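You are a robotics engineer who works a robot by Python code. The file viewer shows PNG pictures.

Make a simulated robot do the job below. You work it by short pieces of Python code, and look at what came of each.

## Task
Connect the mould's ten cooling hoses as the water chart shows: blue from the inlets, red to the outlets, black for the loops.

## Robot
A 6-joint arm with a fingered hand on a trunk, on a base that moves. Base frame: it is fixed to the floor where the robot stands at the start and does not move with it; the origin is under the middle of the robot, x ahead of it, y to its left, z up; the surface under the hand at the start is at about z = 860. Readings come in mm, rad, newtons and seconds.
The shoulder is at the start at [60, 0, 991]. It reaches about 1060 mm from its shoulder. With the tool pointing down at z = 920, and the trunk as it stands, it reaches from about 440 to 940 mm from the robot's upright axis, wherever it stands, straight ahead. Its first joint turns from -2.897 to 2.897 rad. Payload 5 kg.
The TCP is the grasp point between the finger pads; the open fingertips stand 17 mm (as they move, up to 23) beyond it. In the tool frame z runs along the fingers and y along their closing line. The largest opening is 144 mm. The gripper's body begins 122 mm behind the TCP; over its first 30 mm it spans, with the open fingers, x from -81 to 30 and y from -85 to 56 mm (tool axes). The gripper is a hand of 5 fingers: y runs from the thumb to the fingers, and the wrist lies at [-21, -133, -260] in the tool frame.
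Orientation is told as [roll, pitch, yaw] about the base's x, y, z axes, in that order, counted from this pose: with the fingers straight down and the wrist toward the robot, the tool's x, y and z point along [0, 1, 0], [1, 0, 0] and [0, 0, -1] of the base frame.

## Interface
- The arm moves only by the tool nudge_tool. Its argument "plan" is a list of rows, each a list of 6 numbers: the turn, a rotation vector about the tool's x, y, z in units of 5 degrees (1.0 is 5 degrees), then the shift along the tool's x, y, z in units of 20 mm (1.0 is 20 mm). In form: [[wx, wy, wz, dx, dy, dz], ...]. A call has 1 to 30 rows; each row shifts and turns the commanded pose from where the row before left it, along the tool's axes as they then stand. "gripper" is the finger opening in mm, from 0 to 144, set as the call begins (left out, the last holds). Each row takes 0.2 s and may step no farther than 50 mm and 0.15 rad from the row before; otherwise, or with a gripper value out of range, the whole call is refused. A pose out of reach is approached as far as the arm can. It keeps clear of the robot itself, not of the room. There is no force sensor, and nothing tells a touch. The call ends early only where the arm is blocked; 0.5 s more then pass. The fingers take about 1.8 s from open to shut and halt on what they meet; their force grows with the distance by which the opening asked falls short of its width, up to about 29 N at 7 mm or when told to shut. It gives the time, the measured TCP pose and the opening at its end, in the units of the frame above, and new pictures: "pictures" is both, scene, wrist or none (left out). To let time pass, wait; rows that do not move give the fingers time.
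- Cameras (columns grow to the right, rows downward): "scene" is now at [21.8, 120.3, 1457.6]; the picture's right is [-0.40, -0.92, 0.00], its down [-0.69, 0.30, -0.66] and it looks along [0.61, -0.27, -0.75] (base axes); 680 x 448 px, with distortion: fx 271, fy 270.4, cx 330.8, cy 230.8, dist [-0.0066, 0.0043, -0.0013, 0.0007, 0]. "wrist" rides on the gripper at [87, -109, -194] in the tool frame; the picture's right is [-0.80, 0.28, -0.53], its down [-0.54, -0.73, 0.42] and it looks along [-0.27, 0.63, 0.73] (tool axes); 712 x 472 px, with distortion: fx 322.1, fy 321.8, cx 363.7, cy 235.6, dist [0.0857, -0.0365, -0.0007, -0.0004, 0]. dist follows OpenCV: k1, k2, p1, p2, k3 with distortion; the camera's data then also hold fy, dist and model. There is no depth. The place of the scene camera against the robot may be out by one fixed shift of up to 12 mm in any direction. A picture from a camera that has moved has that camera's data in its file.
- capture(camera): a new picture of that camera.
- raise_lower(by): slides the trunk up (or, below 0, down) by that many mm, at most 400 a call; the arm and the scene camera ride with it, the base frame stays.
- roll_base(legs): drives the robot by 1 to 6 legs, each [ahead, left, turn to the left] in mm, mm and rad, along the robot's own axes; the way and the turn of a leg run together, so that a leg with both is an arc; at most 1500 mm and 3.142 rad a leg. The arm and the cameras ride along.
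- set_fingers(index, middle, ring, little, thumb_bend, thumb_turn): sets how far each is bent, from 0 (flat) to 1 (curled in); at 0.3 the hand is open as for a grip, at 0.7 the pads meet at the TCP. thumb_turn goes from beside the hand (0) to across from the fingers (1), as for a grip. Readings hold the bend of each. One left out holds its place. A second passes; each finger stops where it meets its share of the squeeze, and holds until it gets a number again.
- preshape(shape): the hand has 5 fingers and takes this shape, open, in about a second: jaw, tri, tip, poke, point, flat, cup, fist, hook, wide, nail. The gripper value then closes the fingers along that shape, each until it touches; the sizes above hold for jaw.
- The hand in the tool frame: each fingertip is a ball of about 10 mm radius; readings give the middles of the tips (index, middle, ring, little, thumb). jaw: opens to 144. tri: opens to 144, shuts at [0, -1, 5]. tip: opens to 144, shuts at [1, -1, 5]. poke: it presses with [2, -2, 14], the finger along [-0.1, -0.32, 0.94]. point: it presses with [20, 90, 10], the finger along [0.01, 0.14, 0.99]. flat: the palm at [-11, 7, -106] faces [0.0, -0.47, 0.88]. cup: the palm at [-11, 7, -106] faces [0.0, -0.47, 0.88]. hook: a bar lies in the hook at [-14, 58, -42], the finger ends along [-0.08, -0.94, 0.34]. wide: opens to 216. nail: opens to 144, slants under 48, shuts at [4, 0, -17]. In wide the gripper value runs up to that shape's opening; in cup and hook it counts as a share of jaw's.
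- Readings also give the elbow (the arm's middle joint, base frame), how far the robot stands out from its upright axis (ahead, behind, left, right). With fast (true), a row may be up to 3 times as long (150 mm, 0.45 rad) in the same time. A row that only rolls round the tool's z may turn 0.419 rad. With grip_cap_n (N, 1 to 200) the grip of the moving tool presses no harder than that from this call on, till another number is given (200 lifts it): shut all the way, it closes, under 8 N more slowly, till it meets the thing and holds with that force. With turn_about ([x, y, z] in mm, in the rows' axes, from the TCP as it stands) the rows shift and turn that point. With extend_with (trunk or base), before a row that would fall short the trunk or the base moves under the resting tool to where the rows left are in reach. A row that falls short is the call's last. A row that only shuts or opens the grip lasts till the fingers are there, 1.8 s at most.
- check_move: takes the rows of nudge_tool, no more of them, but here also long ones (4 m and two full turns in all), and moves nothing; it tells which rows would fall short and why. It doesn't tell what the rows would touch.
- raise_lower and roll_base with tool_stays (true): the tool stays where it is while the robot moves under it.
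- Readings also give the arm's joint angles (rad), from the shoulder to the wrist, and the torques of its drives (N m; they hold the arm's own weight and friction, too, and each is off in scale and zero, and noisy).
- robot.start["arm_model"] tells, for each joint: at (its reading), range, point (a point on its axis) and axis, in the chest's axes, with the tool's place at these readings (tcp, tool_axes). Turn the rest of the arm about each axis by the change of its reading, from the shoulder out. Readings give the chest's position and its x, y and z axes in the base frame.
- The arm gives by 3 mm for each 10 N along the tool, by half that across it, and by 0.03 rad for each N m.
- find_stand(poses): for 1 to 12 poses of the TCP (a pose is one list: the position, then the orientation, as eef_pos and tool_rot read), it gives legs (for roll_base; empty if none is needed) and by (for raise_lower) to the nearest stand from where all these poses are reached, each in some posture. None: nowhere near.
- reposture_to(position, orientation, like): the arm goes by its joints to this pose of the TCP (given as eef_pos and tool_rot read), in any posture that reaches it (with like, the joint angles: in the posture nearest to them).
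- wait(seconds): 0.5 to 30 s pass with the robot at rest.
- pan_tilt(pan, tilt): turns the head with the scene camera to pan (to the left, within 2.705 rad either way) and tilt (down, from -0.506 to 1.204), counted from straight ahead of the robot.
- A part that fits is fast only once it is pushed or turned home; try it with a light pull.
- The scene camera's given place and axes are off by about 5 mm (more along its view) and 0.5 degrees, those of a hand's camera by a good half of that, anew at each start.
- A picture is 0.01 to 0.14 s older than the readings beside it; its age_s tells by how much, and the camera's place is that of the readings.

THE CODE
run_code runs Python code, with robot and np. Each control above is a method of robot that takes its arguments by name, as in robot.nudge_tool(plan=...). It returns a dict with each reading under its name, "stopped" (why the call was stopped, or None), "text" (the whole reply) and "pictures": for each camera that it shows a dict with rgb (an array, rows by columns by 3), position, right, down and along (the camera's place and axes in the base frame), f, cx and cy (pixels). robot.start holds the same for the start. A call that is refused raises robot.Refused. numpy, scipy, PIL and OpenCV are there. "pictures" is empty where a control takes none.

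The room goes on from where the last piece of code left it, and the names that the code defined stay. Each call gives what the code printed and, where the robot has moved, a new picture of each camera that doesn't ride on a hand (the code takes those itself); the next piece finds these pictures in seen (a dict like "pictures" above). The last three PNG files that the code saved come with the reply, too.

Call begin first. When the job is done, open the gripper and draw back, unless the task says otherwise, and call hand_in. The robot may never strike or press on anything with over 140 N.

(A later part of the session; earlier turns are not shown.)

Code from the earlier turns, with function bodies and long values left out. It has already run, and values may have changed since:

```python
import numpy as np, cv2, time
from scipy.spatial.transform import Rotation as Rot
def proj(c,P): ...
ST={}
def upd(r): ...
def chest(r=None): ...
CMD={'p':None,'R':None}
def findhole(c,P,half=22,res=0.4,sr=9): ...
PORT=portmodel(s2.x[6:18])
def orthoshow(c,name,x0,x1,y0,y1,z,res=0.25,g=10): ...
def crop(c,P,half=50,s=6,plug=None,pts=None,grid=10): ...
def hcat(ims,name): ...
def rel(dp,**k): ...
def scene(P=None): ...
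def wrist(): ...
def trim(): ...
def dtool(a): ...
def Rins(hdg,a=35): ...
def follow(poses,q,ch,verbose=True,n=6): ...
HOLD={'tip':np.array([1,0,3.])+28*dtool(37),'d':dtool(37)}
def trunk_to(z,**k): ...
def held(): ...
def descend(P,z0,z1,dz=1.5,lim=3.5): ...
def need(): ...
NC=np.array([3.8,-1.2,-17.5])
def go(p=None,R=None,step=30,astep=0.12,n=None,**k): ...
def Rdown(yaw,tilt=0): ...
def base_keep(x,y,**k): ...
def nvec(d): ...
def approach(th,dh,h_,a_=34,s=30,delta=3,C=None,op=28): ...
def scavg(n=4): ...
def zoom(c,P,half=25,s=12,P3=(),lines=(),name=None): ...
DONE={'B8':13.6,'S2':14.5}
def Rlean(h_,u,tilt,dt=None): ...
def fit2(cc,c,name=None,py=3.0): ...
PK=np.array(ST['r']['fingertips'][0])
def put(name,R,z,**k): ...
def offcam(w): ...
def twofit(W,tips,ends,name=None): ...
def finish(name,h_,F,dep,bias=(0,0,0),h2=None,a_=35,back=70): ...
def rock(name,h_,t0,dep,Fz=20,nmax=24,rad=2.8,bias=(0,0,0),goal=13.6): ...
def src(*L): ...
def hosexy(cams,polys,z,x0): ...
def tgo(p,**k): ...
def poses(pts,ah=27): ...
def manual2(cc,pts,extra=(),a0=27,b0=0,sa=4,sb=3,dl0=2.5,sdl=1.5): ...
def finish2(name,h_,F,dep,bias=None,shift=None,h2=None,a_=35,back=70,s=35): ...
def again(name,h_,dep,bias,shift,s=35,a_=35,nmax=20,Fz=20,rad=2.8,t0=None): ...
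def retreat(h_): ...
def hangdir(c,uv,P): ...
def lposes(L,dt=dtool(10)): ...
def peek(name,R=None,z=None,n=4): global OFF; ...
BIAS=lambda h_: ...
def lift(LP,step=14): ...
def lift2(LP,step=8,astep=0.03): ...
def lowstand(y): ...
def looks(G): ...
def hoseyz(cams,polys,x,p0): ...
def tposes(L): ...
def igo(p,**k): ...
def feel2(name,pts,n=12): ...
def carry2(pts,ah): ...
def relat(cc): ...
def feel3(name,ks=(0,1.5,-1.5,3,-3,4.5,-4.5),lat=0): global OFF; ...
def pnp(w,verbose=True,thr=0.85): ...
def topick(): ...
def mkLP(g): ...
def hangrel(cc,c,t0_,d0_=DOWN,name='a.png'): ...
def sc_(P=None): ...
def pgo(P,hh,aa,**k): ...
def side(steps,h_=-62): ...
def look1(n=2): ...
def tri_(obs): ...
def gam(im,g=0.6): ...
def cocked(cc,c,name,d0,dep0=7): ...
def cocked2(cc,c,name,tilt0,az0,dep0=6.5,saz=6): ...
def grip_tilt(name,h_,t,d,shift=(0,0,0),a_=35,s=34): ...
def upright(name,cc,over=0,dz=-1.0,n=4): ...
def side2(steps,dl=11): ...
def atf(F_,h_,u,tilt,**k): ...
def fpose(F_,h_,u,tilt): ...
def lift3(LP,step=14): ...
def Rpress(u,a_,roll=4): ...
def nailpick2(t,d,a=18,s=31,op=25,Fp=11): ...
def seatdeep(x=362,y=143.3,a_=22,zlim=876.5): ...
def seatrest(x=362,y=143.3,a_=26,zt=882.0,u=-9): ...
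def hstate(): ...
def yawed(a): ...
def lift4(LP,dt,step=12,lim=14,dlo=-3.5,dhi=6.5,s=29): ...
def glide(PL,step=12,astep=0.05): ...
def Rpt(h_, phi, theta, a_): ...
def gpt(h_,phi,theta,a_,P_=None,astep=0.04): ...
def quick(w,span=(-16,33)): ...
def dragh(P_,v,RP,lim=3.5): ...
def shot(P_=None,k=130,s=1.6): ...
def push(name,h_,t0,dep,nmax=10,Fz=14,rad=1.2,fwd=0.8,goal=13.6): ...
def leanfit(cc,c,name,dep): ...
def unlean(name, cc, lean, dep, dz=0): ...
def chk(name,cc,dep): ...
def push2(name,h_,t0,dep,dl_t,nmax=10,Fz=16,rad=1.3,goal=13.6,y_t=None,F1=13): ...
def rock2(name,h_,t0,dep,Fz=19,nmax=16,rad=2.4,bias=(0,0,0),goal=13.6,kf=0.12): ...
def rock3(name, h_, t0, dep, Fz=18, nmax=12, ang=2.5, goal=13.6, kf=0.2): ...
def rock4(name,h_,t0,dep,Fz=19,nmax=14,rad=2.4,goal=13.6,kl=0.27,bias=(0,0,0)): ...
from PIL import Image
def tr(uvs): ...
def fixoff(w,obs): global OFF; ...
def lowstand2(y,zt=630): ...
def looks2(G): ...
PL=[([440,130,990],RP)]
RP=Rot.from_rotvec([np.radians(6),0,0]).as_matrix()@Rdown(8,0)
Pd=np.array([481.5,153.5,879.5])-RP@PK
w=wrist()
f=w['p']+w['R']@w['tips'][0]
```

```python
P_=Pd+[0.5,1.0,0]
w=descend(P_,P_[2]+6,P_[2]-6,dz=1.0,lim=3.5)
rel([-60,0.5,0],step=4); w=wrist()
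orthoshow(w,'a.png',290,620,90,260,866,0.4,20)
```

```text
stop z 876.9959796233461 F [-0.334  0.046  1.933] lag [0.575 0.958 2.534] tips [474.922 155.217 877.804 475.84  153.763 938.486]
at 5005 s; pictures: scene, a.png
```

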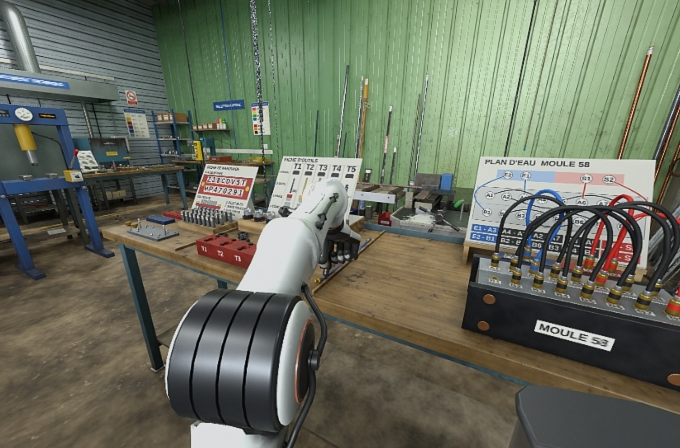

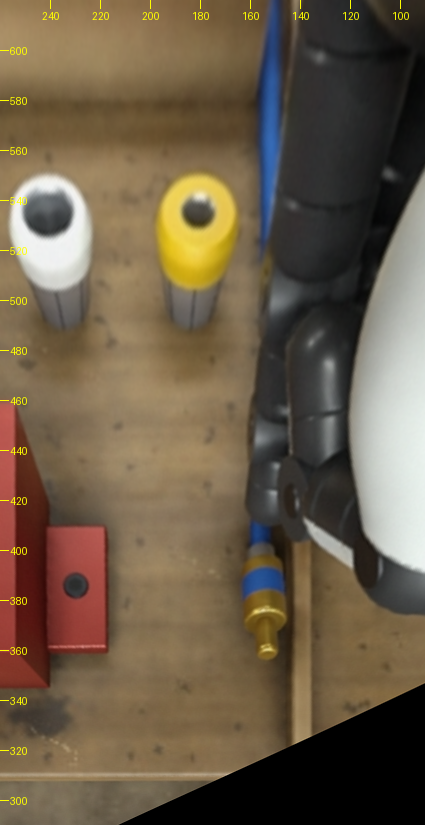

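```python
rel([-55,0.5,0],step=4); rel([0,0,30],step=8)
go([520,60,1030],Rdown(8,0),step=15,astep=0.05); upd(robot.wait(seconds=0.5)); w=wrist()
orthoshow(w,'a.png',290,900,90,260,866,0.6,20); Image.fromarray(w['rgb']).save('b.png'); print(w['position'])
```

```text
Traceback (most recent call last):
  File "code591", line 2, in <module>
    go([520,60,1030],Rdown(8,0),step=15,astep=0.05); upd(robot.wait(seconds=0.5)); w=wrist()
    ~~^^^^^^^^^^^^^^^^^^^^^^^^^^^^^^^^^^^^^^^^^^^^^
  File "code104", line 10, in go
    if not t.startswith('every row'): raise Short(t)
                                      ^^^^^^^^^^^^^^
Short: would fall short: row 13, 14, 15 (row 13: the arm is stretched; short by 15.0 mm and 0.0 rad; the last pose is in reach with the trunk moved by 150.0 mm; with extend_with the robot looks for a place from which the rows are in reach)
fingertips at the last pose, as now bent (base frame): [[521.0, 65.0, 1028.0], [516.0, 49.0, 1099.0], [515.0, 26.0, 1111.0], [516.0, 8.0, 1119.0], [514.0, 71.0, 1090.0]]
at 5011 s; pictures: scene
```

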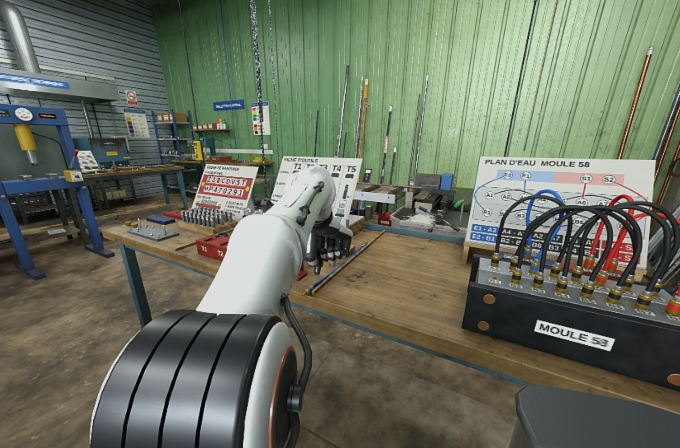

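```python
Rv=Rins(5,62)
o=follow([([480,40,985],Rv)],np.array(ST['r']['joint angles']),chest())
go([480,40,985],Rv,step=15,astep=0.05); upd(robot.wait(seconds=0.5)); w=wrist()
orthoshow(w,'a.png',290,900,90,260,866,0.6,20); Image.fromarray(w['rgb']).save('b.png'); print(w['position'])
```

```text
[480  40 985] [ 1.84  0.54  0.64  0.09  1.87 -2.29] sv 0.21 lim 0.60 err 0.000 elbow [  25. -103. 1031.] wr [ 389. -102. 1225.]
[ 324.442  -81.466 1116.01 ]
at 5019 s; pictures: scene, a.png, b.png
```

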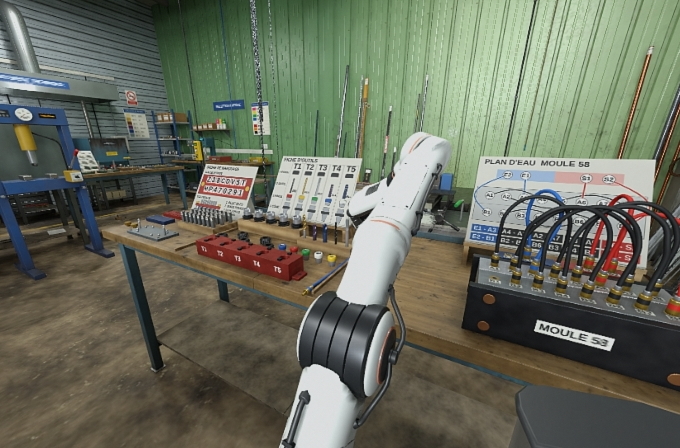

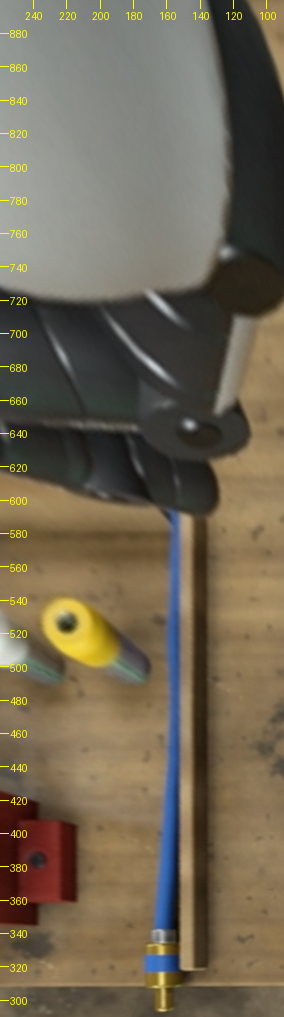

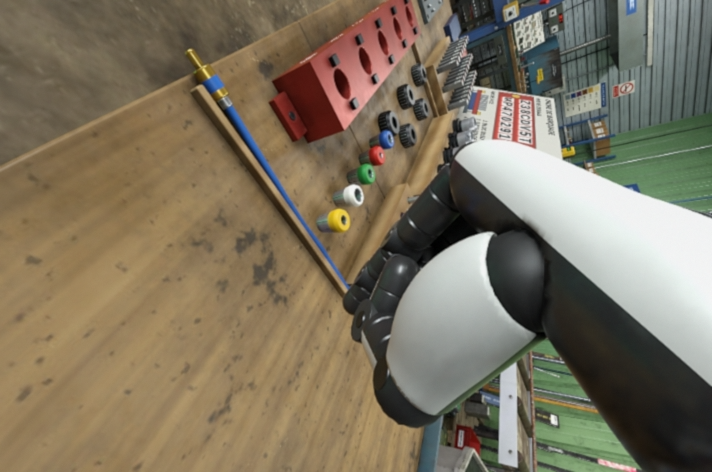

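```python
Rv=Rins(-12,48)
o=follow([([500,20,1010],Rv)],np.array(ST['r']['joint angles']),chest())
go([500,20,1010],Rv,step=15,astep=0.05); upd(robot.wait(seconds=0.5)); w=wrist()
orthoshow(w,'a.png',540,860,90,260,866,0.35,20); Image.fromarray(w['rgb']).save('b.png'); print(w['position'])
```

```text
[ 500   20 1010] [ 1.79  0.23  1.11  0.21  1.21 -1.99] sv 0.26 lim 0.70 err 0.000 elbow [ -72.  -98. 1084.] wr [ 318.  -77. 1218.]
[ 289.823  -44.915 1097.475]
at 5021 s; pictures: scene, a.png, b.png
```

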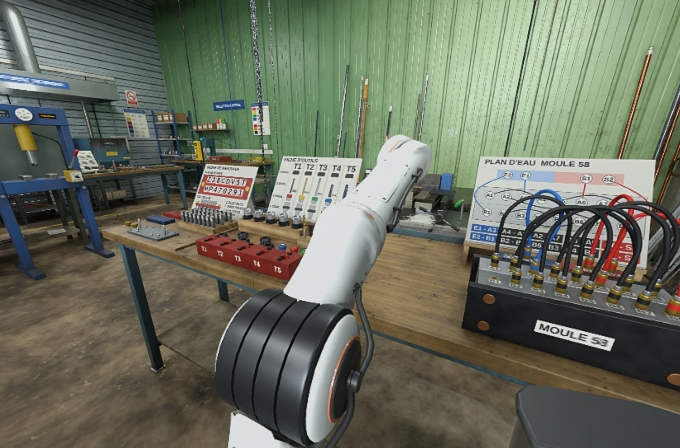

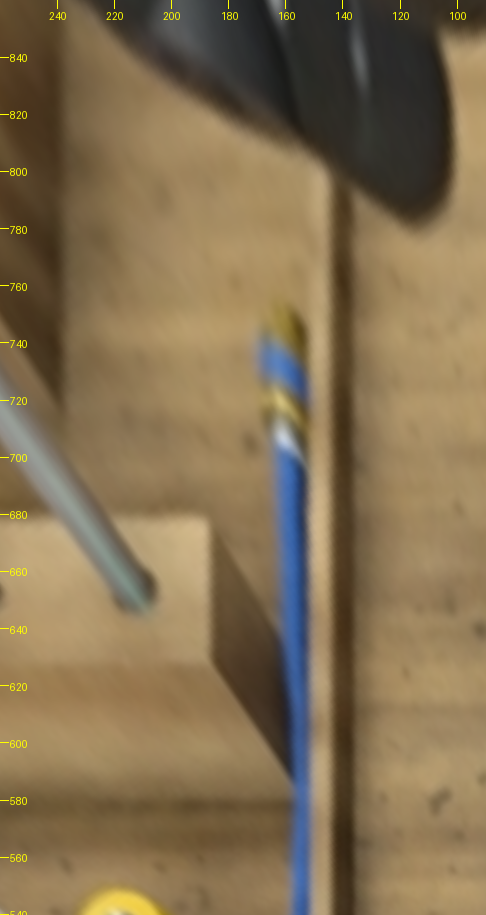

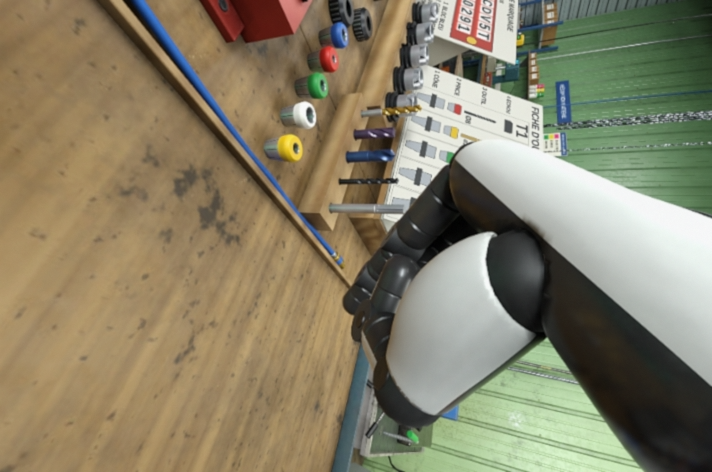

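```python
go([430,60,1000],Rins(5,62),step=15,astep=0.07)
go(np.array([400,135,930])-RP@PK,RP,step=15,astep=0.07); upd(robot.wait(seconds=0.5)); w=wrist()
orthoshow(w,'a.png',270,480,110,230,866,0.25,10)
```

```text
at 5029 s; pictures: scene, a.png
```

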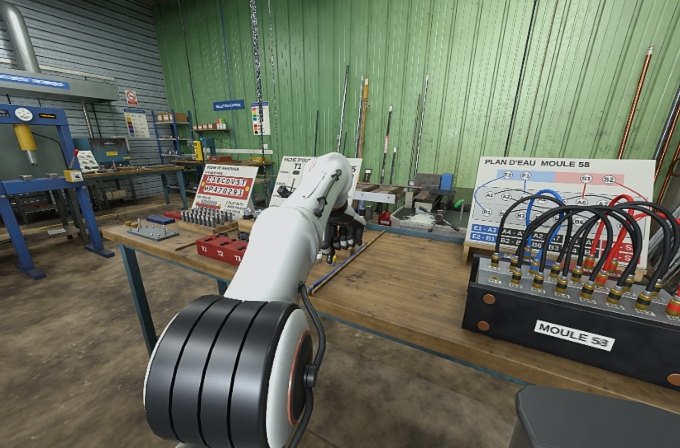

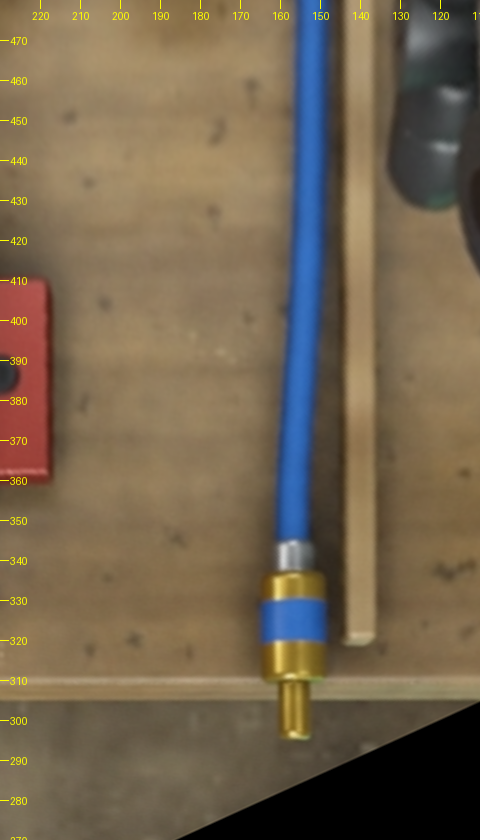

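```python
dragh([412,154],[-48,1],RP)
go(np.array([400,135,930])-RP@PK,RP,step=15,astep=0.07); upd(robot.wait(seconds=1.0)); w=wrist()
orthoshow(w,'a.png',270,480,110,230,866,0.25,10); Image.fromarray(w['rgb']).save('b.png')
```

```text
stop z 877.9959796233461 F [-2.179 -0.855  3.779] lag [0.214 2.37  2.536] tips [408.854 156.458 877.448 405.285 154.45  939.477]
at 5044 s; pictures: scene, a.png, b.png
```

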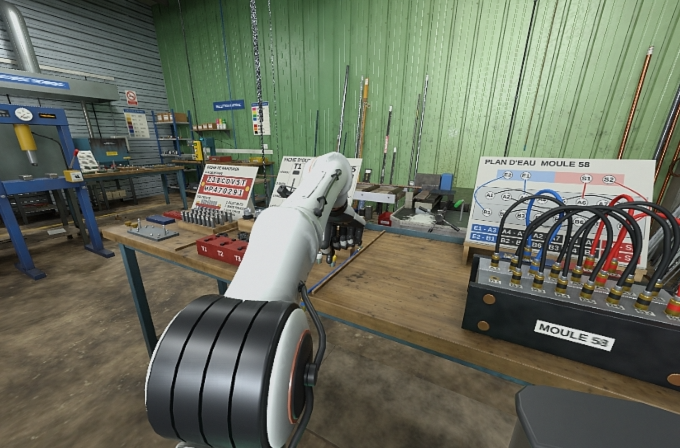

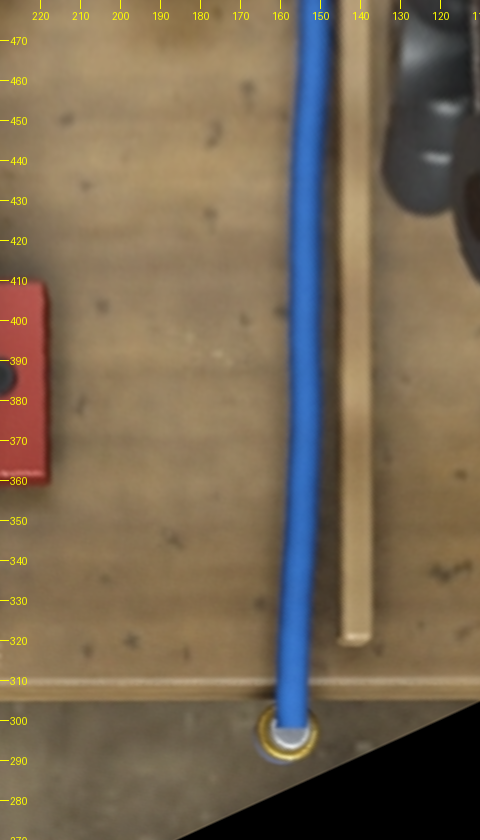

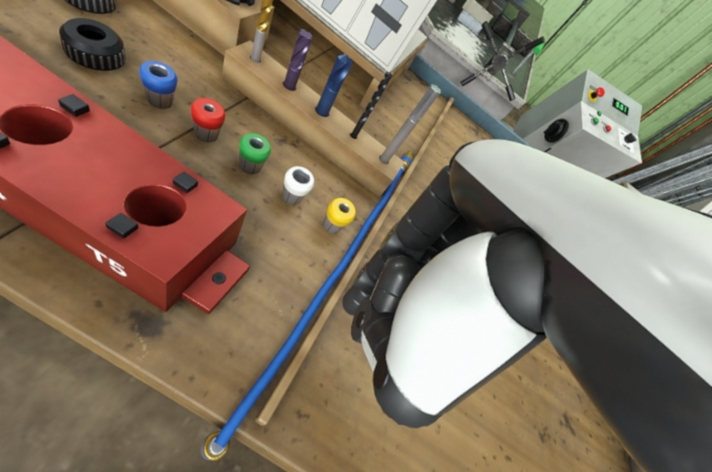

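```python
dragh([390,153.5],[-10,0],RP)
go(np.array([400,135,930])-RP@PK,RP,step=15,astep=0.07); upd(robot.wait(seconds=1.0)); w=wrist()
orthoshow(w,'a.png',270,400,110,230,866,0.25,10)
```

```text
stop z 878.9959796233461 F [ 0.489 -2.657  4.207] lag [1.59  1.294 3.231] tips [391.317 153.401 877.287 384.632 152.876 941.17 ]
at 5056 s; pictures: scene, a.png
```

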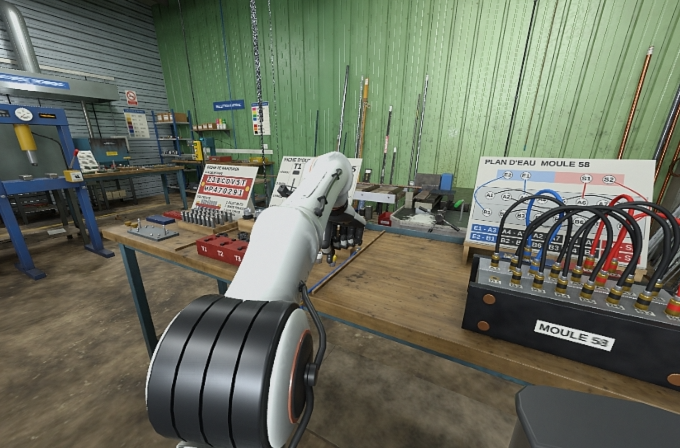

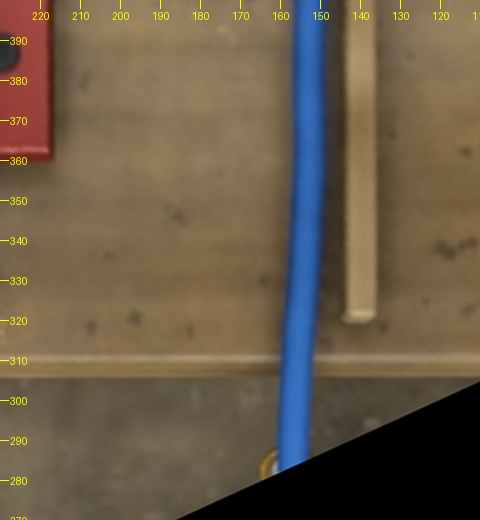

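```python
go([420,80,1020],Rins(-10,62),step=15,astep=0.07)
go([400,50,1085],Rins(-45,38),step=15,astep=0.07)
base_keep(-295,-160); base_keep(-295,157-250); upd(robot.preshape(shape='nail')); go(gripper=30); trunk_to(630); print(ST['p'],ST['r']['robot x, y, heading'])
rel([-50,0,0],step=15)
W=looks([282,157,833])
```

```text
[281.5 118.5 968.4] [-296.9, -94.1, 1.844]
at 5082 s; pictures: scene, a.png
```

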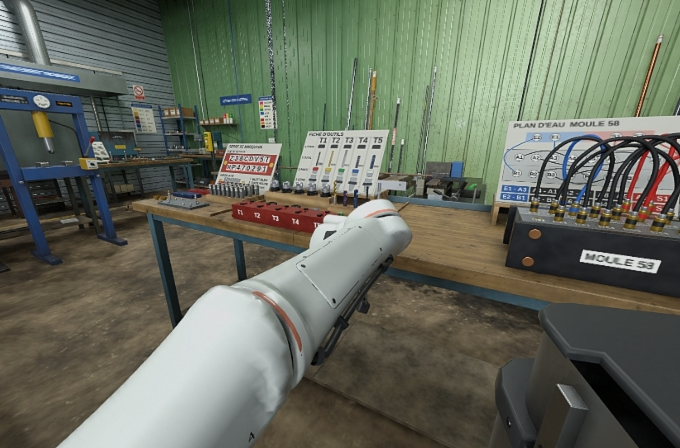

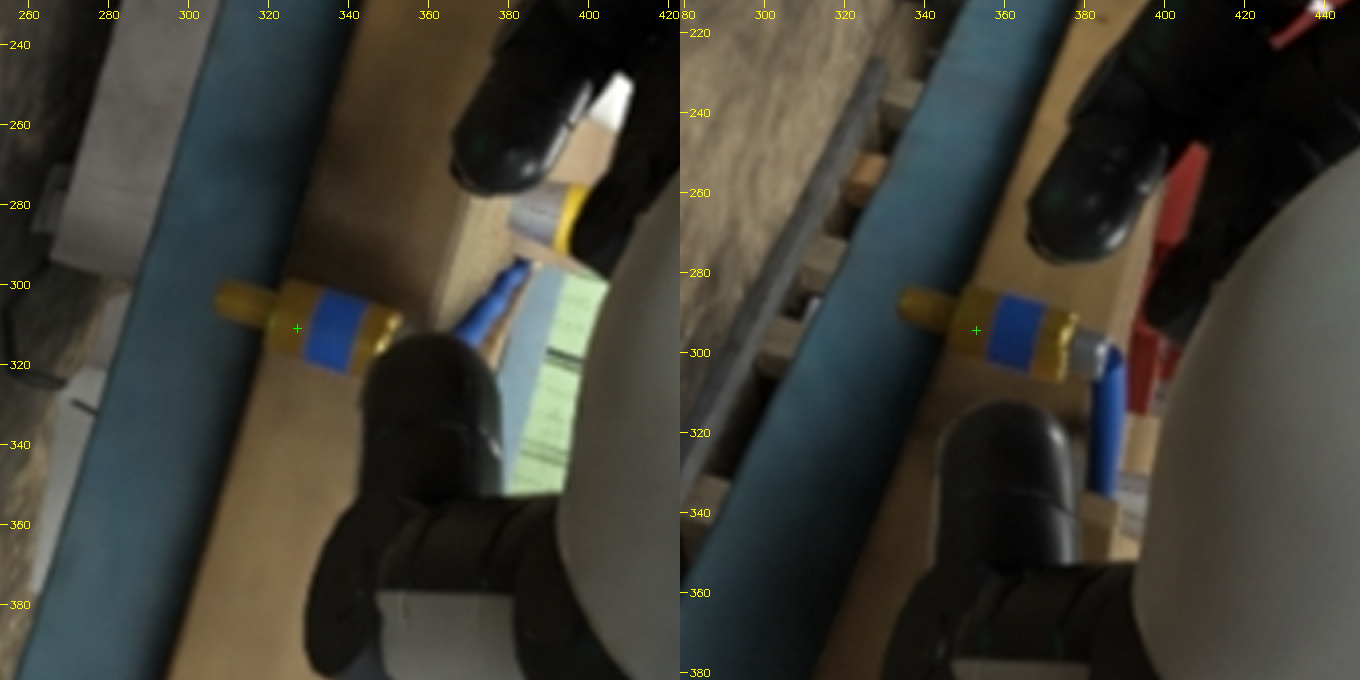

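```python
t,d=twofit(W,[(307.5,303),(334,287.5)],[(351,315),(377,299)],name='b.png'); print(t,d)
assert t[0]<292 and d[2]<-0.99
w,i0=approach(t,d,1,a_=32,s=33.5,delta=1.8,C=NC,op=25)
go(gripper=0,grip_cap_n=200); upd(robot.wait(seconds=0.7)); print(held())
w=wrist(); i1=fit2(w,None); hcat([i0,i1],'a.png')
```

```text
fit tip [281.788 158.758 814.179] d [-0.005 -0.007 -1.   ] rms 0.59 sd [0.198 0.081 0.081 0.006 0.011]
len 40.3 pinch [281.9 159.  845.2]
[281.788 158.758 814.179] [-0.005 -0.007 -1.   ]
trim [-0.468 -2.722 -1.921] [-0.     0.002 -0.002]
before: delta 0.5 y -0.5 tips [  2.8  22.5 -15.8   2.6 -24.2 -18.1]
30.0
in hand: tip [32.435 -1.398 -2.958] a 31.3 b -1.0 s 32.0 off [ 1.287  0.379 -2.102] lean [1.  1.3]
at 5087 s; pictures: scene, b.png, a.png
```

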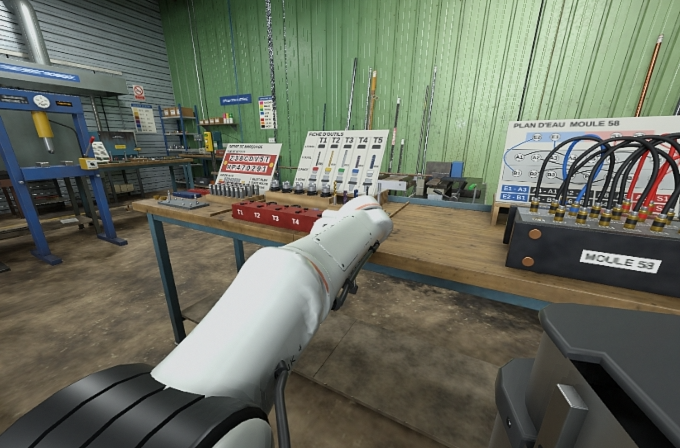

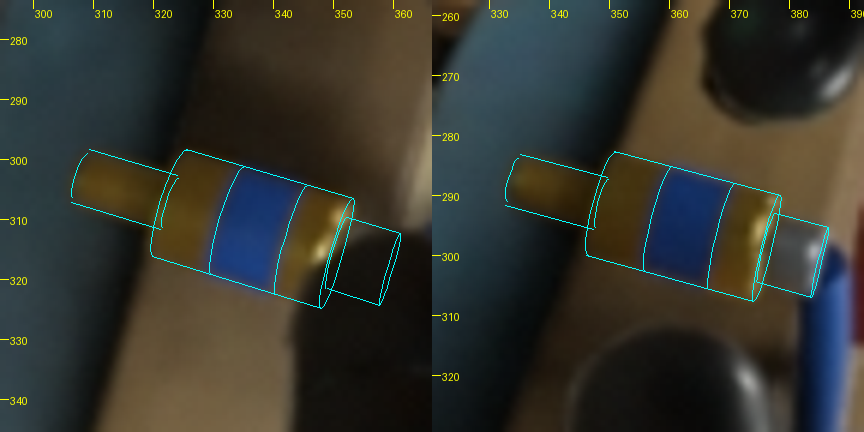

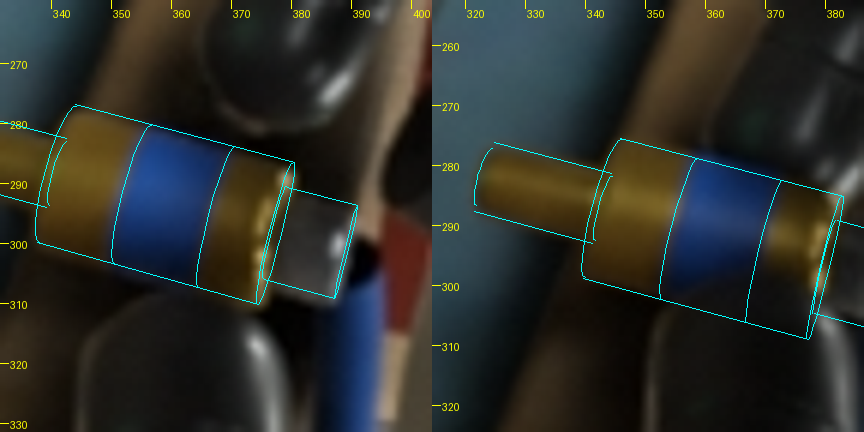

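```python
print(w['tips'][[0,4]])
go(gripper=25); upd(robot.wait(seconds=1.0)); R=CMD['R']; n=R@nvec(R.T@d); rel(-2.5*n+[0,0,0.5]); upd(robot.wait(seconds=1.0))
go(gripper=0,grip_cap_n=200); upd(robot.wait(seconds=0.7)); print(held())
HOLD['tip']=HOLD['tip']+2.5*nvec(HOLD['d'])
w=wrist(); i1=fit2(w,None,'a.png'); print(w['tips'][[0,4]])
```

```text
[[  5.   14.1 -16.2]
 [  1.8 -15.9 -19.1]]
30.099999999999998
in hand: tip [31.561 -3.077  0.929] a 34.2 b -2.2 s 33.4 off [ 0.178 -0.601 -0.304] lean [-1.8  2.5]
[[  5.2  13.2 -16.7]
 [  3.4 -16.9 -19.5]]
at 5093 s; pictures: scene, a.png
```

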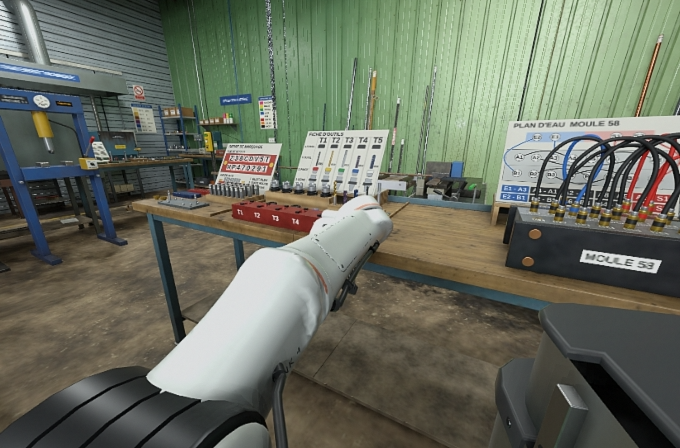

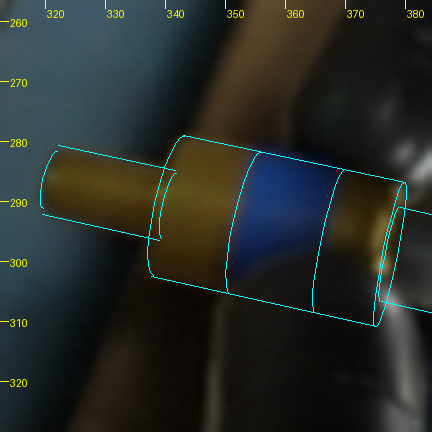

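```python
dt=dtool(33)
PL=lposes([([290,157,880],0,1,0),([299,153,920],4,-2,0),([332,130,995],12,-12,-5)],dt)
o=follow(PL,np.array(ST['r']['joint angles']),chest())
glide(PL,step=8)
def pin(): return (ST['p']+ST['R']@NC).round()
def bstep(dx,dy,dz):
    b=ST['r']['robot x, y, heading']
    if dx or dy: base_keep(b[0]+dx,b[1]+dy); need()
    if dz: upd(robot.raise_lower(by=float(dz))); CMD['p']=None; need()
    print(pin(),'d %.0f'%np.linalg.norm(pin()+[0,0,16]-[638,155,869]),held())
bstep(35,-25,55); bstep(45,-25,50)
w=wrist(); Image.fromarray(w['rgb']).save('b.png'); c=scene(); hcat([zoom(c,[520,130,950],60,7,[])],'a.png')
```

```text
[307. 158. 874.] [ 1.7  -0.09  1.64  0.63  0.87 -2.42] sv 0.39 lim 0.52 err 0.000 elbow [-303.  -36.  988.] wr [ 103.   22. 1033.]
[315. 154. 913.] [ 1.69 -0.02  1.44  0.41  1.   -2.2 ] sv 0.42 lim 0.62 err 0.000 elbow [-279.  -33.  987.] wr [ 116.   28. 1086.]
[347. 128. 985.] [ 1.69  0.25  0.85 -0.01  1.38 -1.87] sv 0.31 lim 0.81 err 0.000 elbow [-188.  -18.  966.] wr [ 155.   37. 1187.]
22 rows, sep 26.9
[ 366.  108. 1050.] d 339 28.7
[ 412.   84. 1100.] d 342 28.7
at 5104 s; pictures: scene, b.png, a.png
```

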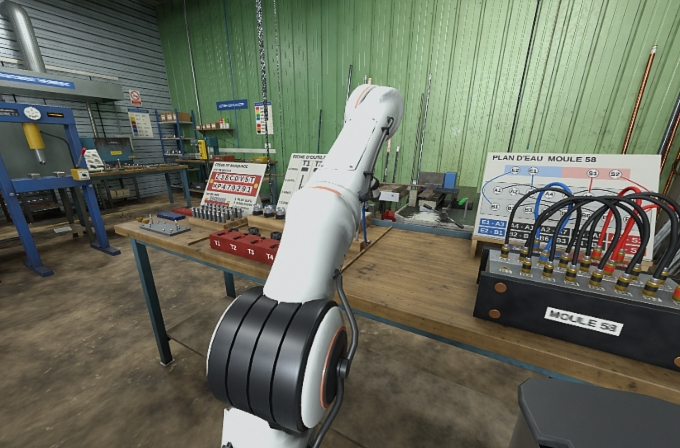

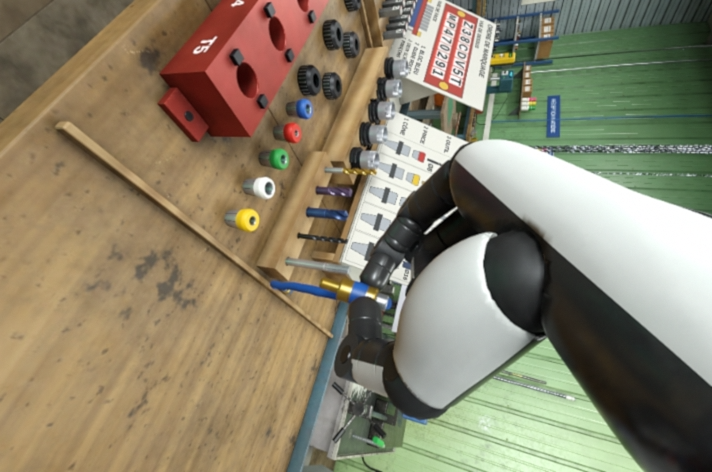

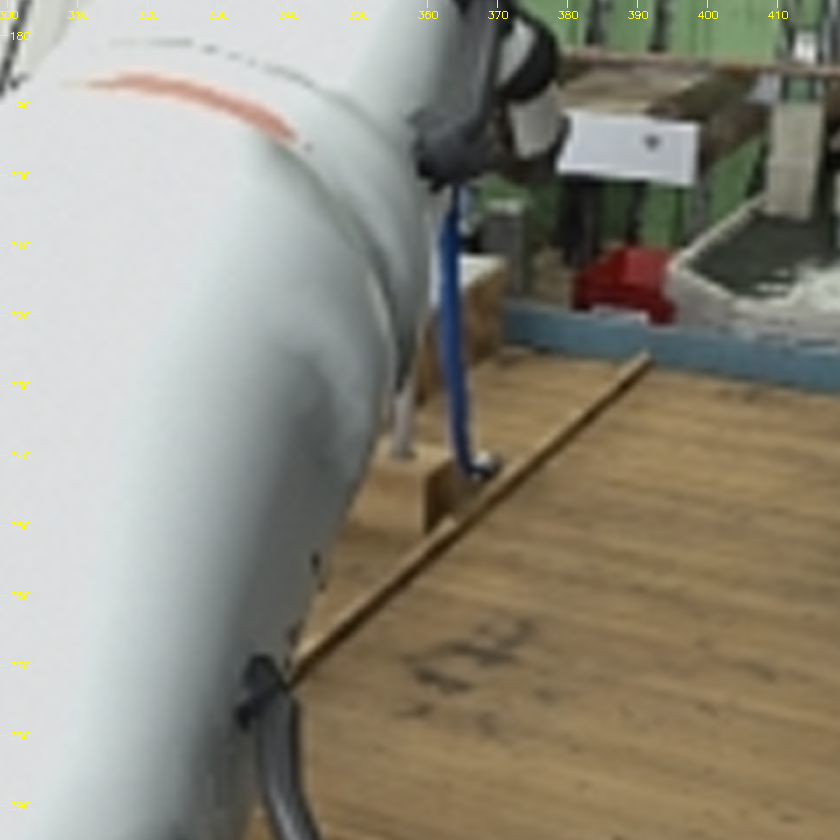

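```python
w=wrist(); fit2(w,None,'a.png'); print(w['tips'][[0,4]],held())
```

```text
in hand: tip [ 50.955 -27.577 -38.047] a 7.9 b -14.1 s 49.0 off [  0.1   -14.41  -27.087] lean [35.5  8. ]
[[  3.5  12.3 -14.5]
 [  4.3 -16.4 -18.9]] 28.7
at 5104 s; pictures: a.png
```

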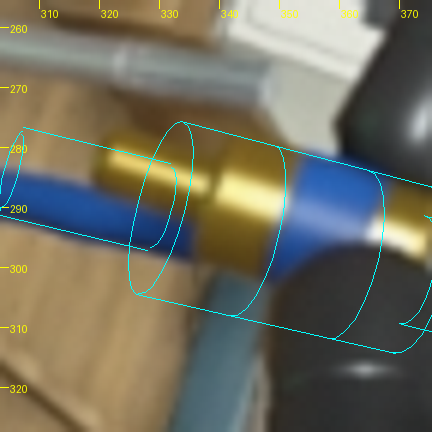

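```python
t,d=manual2(w,[(0,(320.3,282.0)),(14.2,(339.5,287.3))],[],a0=31,b0=0,dl0=1.0,sdl=2.5)
i0=crop(w,t-20*d,36,8,(t,d))
bstep(60,-25,40); bstep(70,-15,30)
w=wrist(); t=w['p']+w['R']@HOLD['tip']; d=w['R']@HOLD['d']; c=scene()
hcat([i0,crop(w,t-20*d,36,8,(t,d)),zoom(c,[600,130,950],48,6,[])],'a.png'); Image.fromarray(w['rgb']).save('b.png')
```

```text
a,b,s,delta,y [31.8  0.4 35.   0.6 -0.3]
[ 468.   62. 1140.] d 346 28.7
[ 538.   44. 1170.] d 350 28.7
at 5109 s; pictures: scene, a.png, b.png
```

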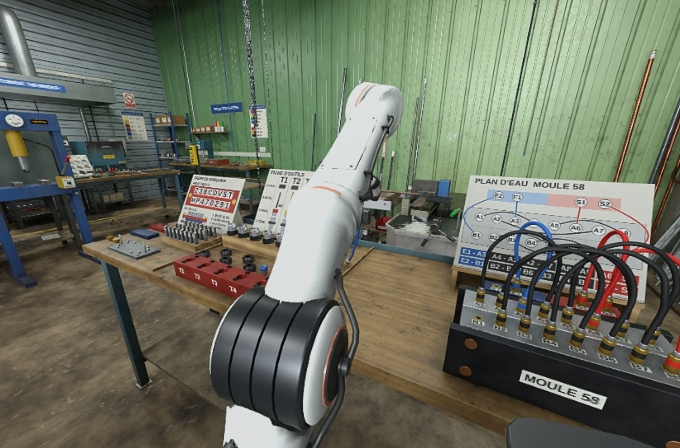

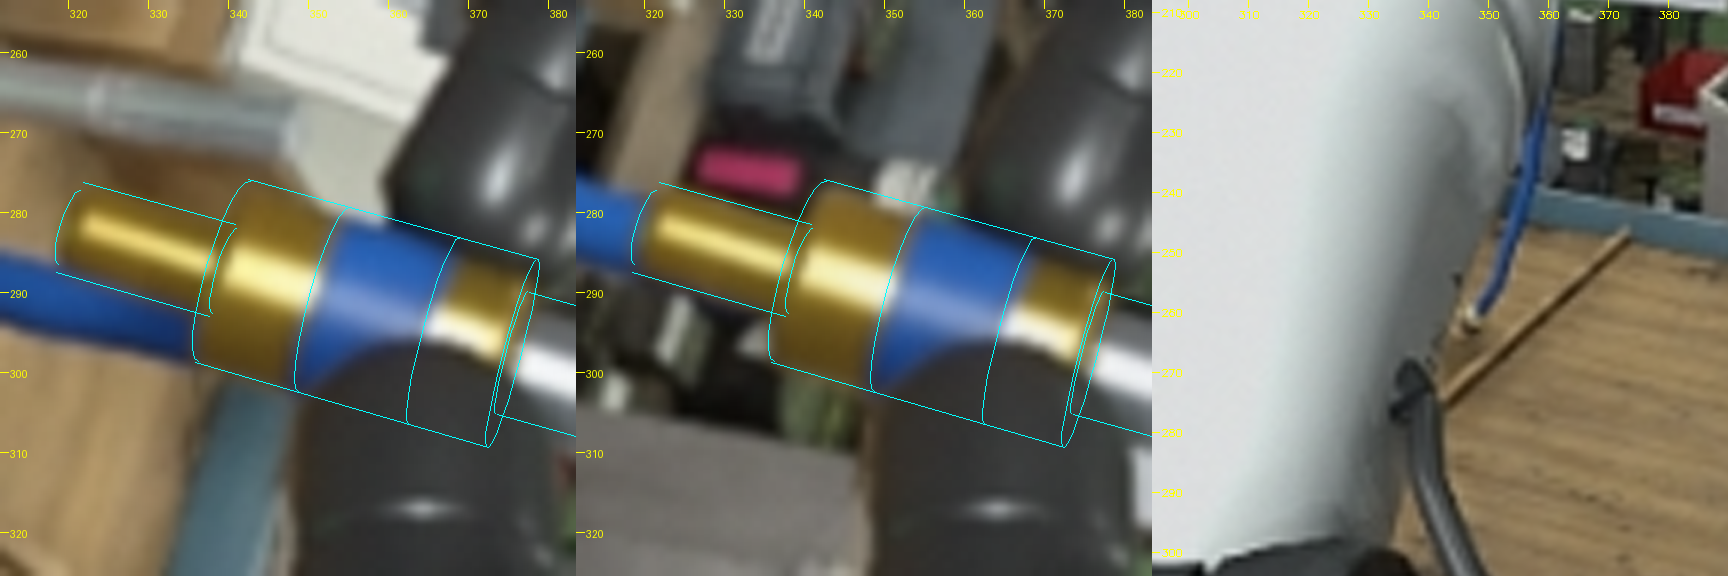

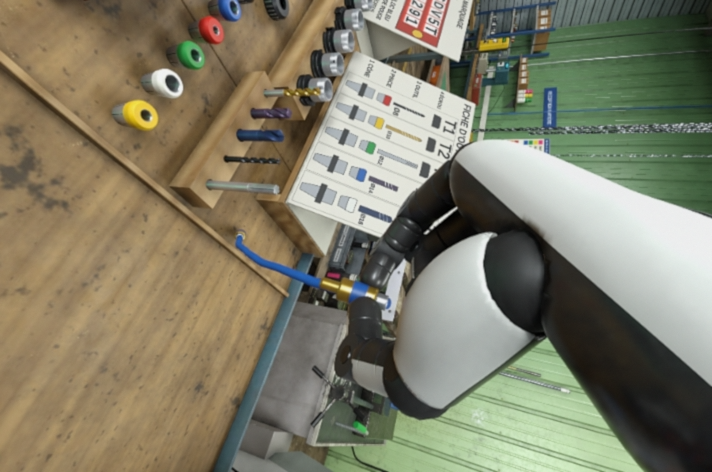

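```python
ims=[]
for st in ((40,0,28),(0,-30,8),(0,-30,0)):
    bstep(*st); w=wrist(); ims.append(Image.fromarray(w['rgb'][140:400,100:400]))
hcat(ims,'a.png'); print(ST['r']['robot x, y, heading'],ST['r']['chest position'])
```

```text
[ 574.   46. 1198.] d 367 28.7
[ 577.   15. 1205.] d 384 28.7
[ 573.  -14. 1205.] d 396 28.7
[-51.7, -242.4, 1.847] [-52.7, -242.4, 836.2]
at 5114 s; pictures: scene, a.png
```

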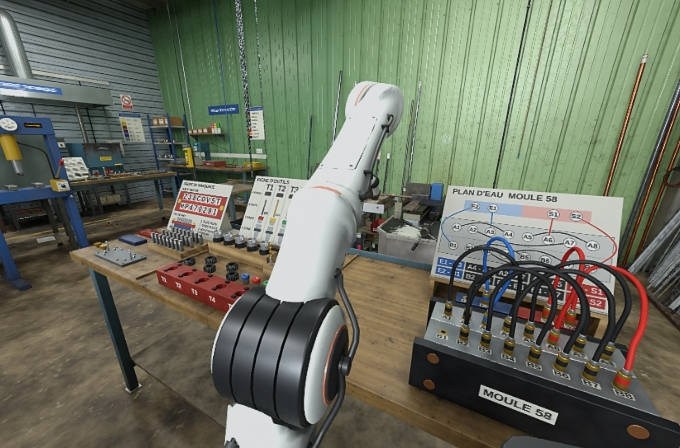

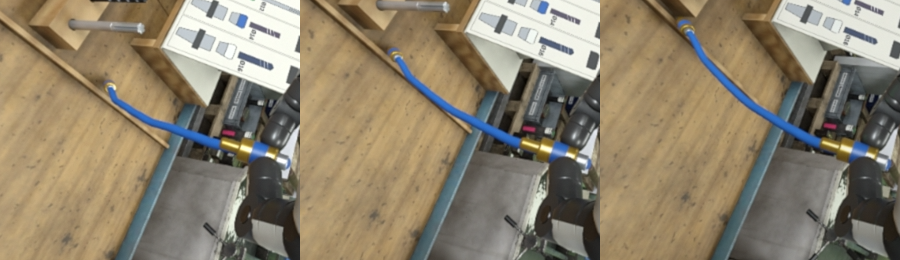

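```python
ims=[]
for st in ((0,-25,12),(0,-25,12),(-40,-10,10)):
    bstep(*st); w=wrist(); ims.append(Image.fromarray(w['rgb'][100:400,60:400]))
hcat(ims,'a.png'); print(ST['r']['robot x, y, heading'],ST['r']['chest position'])
```

```text
[ 573.  -38. 1218.] d 418 28.7
[ 570.  -62. 1229.] d 439 28.7
[ 530.  -73. 1240.] d 462 28.7
[-95.0, -300.2, 1.843] [-95.1, -300.4, 868.1]
at 5121 s; pictures: scene, a.png
```

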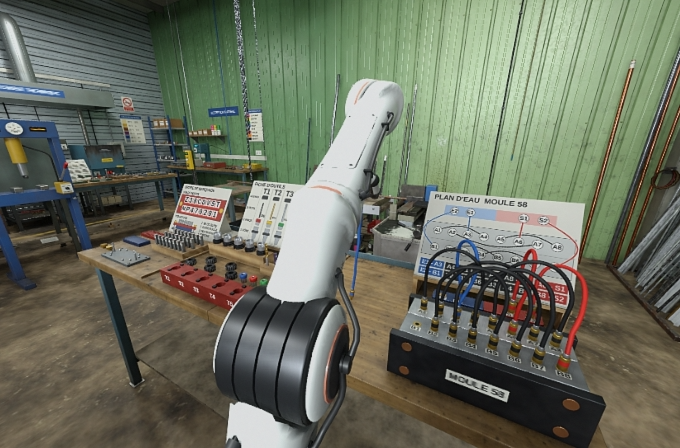

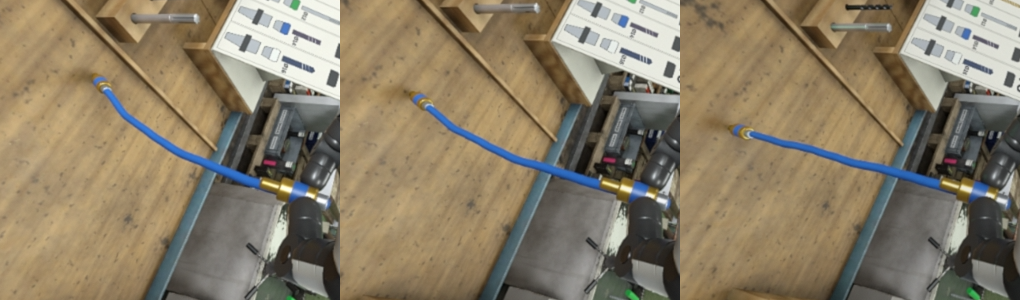

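```python
bstep(-65,10,0); bstep(0,0,45); upd(robot.wait(seconds=1.5))
dt=dtool(32)
trunk_to(955,tool_stays=True); need()
PL=lposes([([430,-40,1292],24,-45,-65),([350,-30,1290],26,-65,-100),([275,-25,1290],26,-76,-116)],dt)
o=follow(PL,np.array(ST['r']['joint angles']),chest())
glide(PL); upd(robot.wait(seconds=1.5)); w=wrist(); t=w['p']+w['R']@HOLD['tip']; d=w['R']@HOLD['d']
hcat([crop(w,t-20*d,36,8,(t,d))],'a.png')
```

```text
[ 467.  -63. 1240.] d 476 28.7
[ 466.  -62. 1286.] d 514 28.7
[ 441.  -48. 1280.] [ 1.45  0.09  1.11 -0.54  1.16 -0.82] sv 0.40 lim 1.04 err 0.000 elbow [-110. -206. 1301.] wr [ 231.  -63. 1484.]
[ 359.  -41. 1279.] [ 1.17 -0.07  1.35 -1.2   1.34 -0.16] sv 0.43 lim 1.14 err 0.000 elbow [-163. -223. 1308.] wr [ 136.   16. 1461.]
[ 282.  -38. 1279.] [ 0.96 -0.11  1.42 -1.57  1.71 -0.03] sv 0.45 lim 1.14 err 0.000 elbow [-176. -234. 1309.] wr [  69.   65. 1452.]
28 rows, sep 28.7
at 5135 s; pictures: scene, a.png
```

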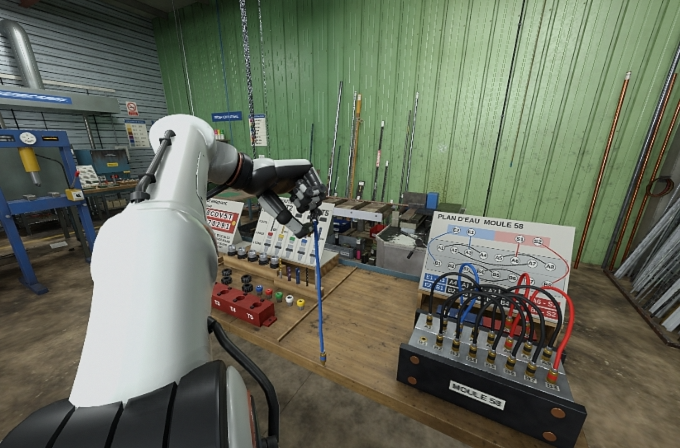

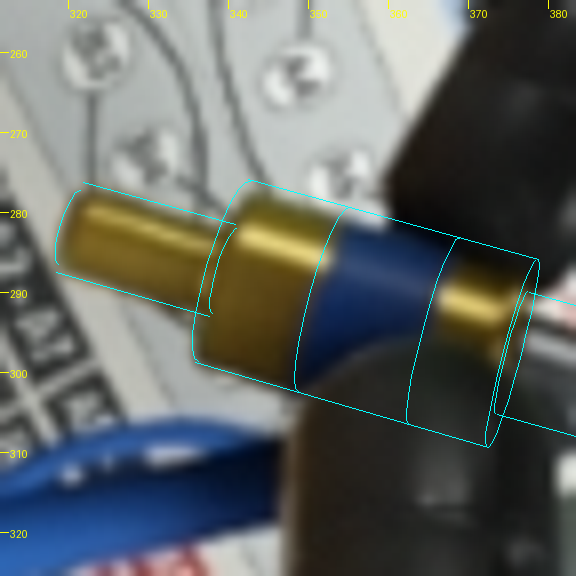

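```python
trunk_to(745); need(); upd(robot.wait(seconds=1.0))
name='B1'; y=PORT[name][1]; h=-78
base_keep(-175,y-260); need(); upd(robot.wait(seconds=1.0)); print(ST['p'],held(),ST['r']['robot x, y, heading'])
PL=lposes([([335,y+9,1075],24,-77,-130),([395,y+6,1055],16,-78,-150),([418,y+2,1032],6,-78,-165)],dtool(30))
o=follow(PL,np.array(ST['r']['joint angles']),chest())
glide(PL); upd(robot.wait(seconds=1.0))
w=wrist(); cc=offcam(w); c=scavg(4); t=cc['p']+cc['R']@HOLD['tip']; d=cc['R']@HOLD['d']
hcat([crop(cc,t-20*d,36,8,(t,d)),zoom(c,t-15*d,16,18,[PORT[name],t,t-14*d,t-49*d])],'a.png'); 
hcat([zoom(cc,PORT[n_],18,14,[PORT[n_]]) for n_ in ('B1',)],'b.png'); print(proj(cc,PORT['B1']),[proj(c,t-s*d) for s in (4,45)],proj(c,PORT[name]))
print([findhole(cc,PORT[n_],half=22,sr=8,res=0.4) for n_ in ('B1','E2')])
```

```text
[ 267.2 -280.1 1070.8] 28.7 [-174.1, -529.4, 1.843]
[ 342. -275. 1066.] [ 1.03  0.06  1.33 -1.65  1.62  0.02] sv 0.46 lim 1.13 err 0.000 elbow [-149. -432. 1101.] wr [ 124. -144. 1211.]
[ 401. -280. 1049.] [ 1.09  0.24  1.2  -1.73  1.62 -0.08] sv 0.44 lim 1.14 err 0.000 elbow [-101. -391. 1084.] wr [ 193. -117. 1175.]
[ 423. -284. 1027.] [ 1.13  0.36  1.07 -1.69  1.67 -0.3 ] sv 0.39 lim 1.03 err 0.000 elbow [ -69. -369. 1066.] wr [ 234. -106. 1162.]
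17 rows, sep 28.1
[285.234 275.771] [array([342.908, 237.802]), array([342.294, 224.356])] [343.613 247.498]
[(array([285.639, 275.579]), np.float32(0.9086637)), (array([338.621, 196.977]), np.float32(0.22668181))]
at 5151 s; pictures: scene, a.png, b.png
```

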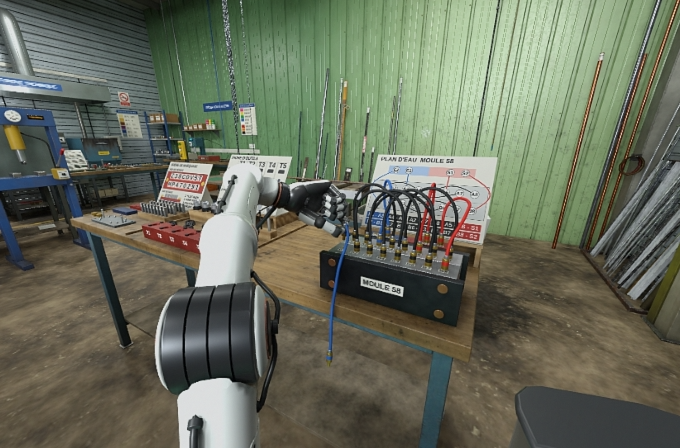

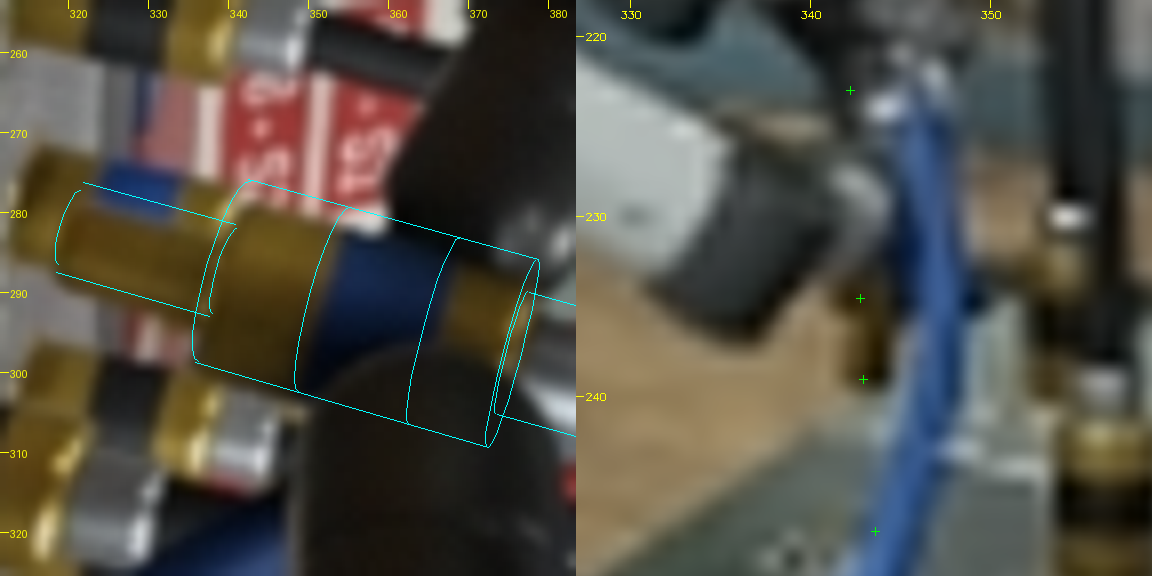

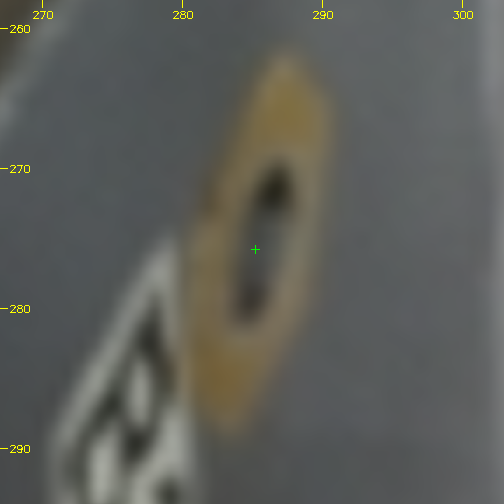

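```python
fixoff(w,[('B1',(285.64,275.58))]); cc=offcam(w)
t,d=manual2(cc,[(0,(320.2,283.5)),(14.2,(339.2,289.8))],[(c,4,343.2),(c,45,344.3)],a0=26,b0=-1,sa=6,dl0=3.5,sdl=2.5)
print(t-PORT[name],np.degrees(-d[:2]))
put(name,Rlean(h,-165,0),8); upd(robot.wait(seconds=0.6)); cc,c=peek(name); w=wrist()
hcat([zoom(cc,PORT[name]+[0,0,10],32,12,[PORT[name]])],'b.png'); print(cc['position'],proj(cc,PORT[name]),w['tips'][[0,4]])
```

```text
OFF [-0.234  0.18  -0.349]
a,b,s,delta,y [25.6 -0.5 34.5  5.1 -0.6]
[-2.105  0.899 25.418] [-4.371 -5.664]
pnp: too few []
tip-port [-0.  -0.4  6.7] lean [0.1 0.1] px [320.  283.5] [339.4 289.8] scene col [np.float64(343.8), np.float64(344.0)] port col 343.6
[ 278.026  -97.585 1012.127] [311.001 280.145] [[  3.5  12.3 -14.5]
 [  2.3 -16.3 -18. ]]
at 5154 s; pictures: scene, a.png, b.png
```

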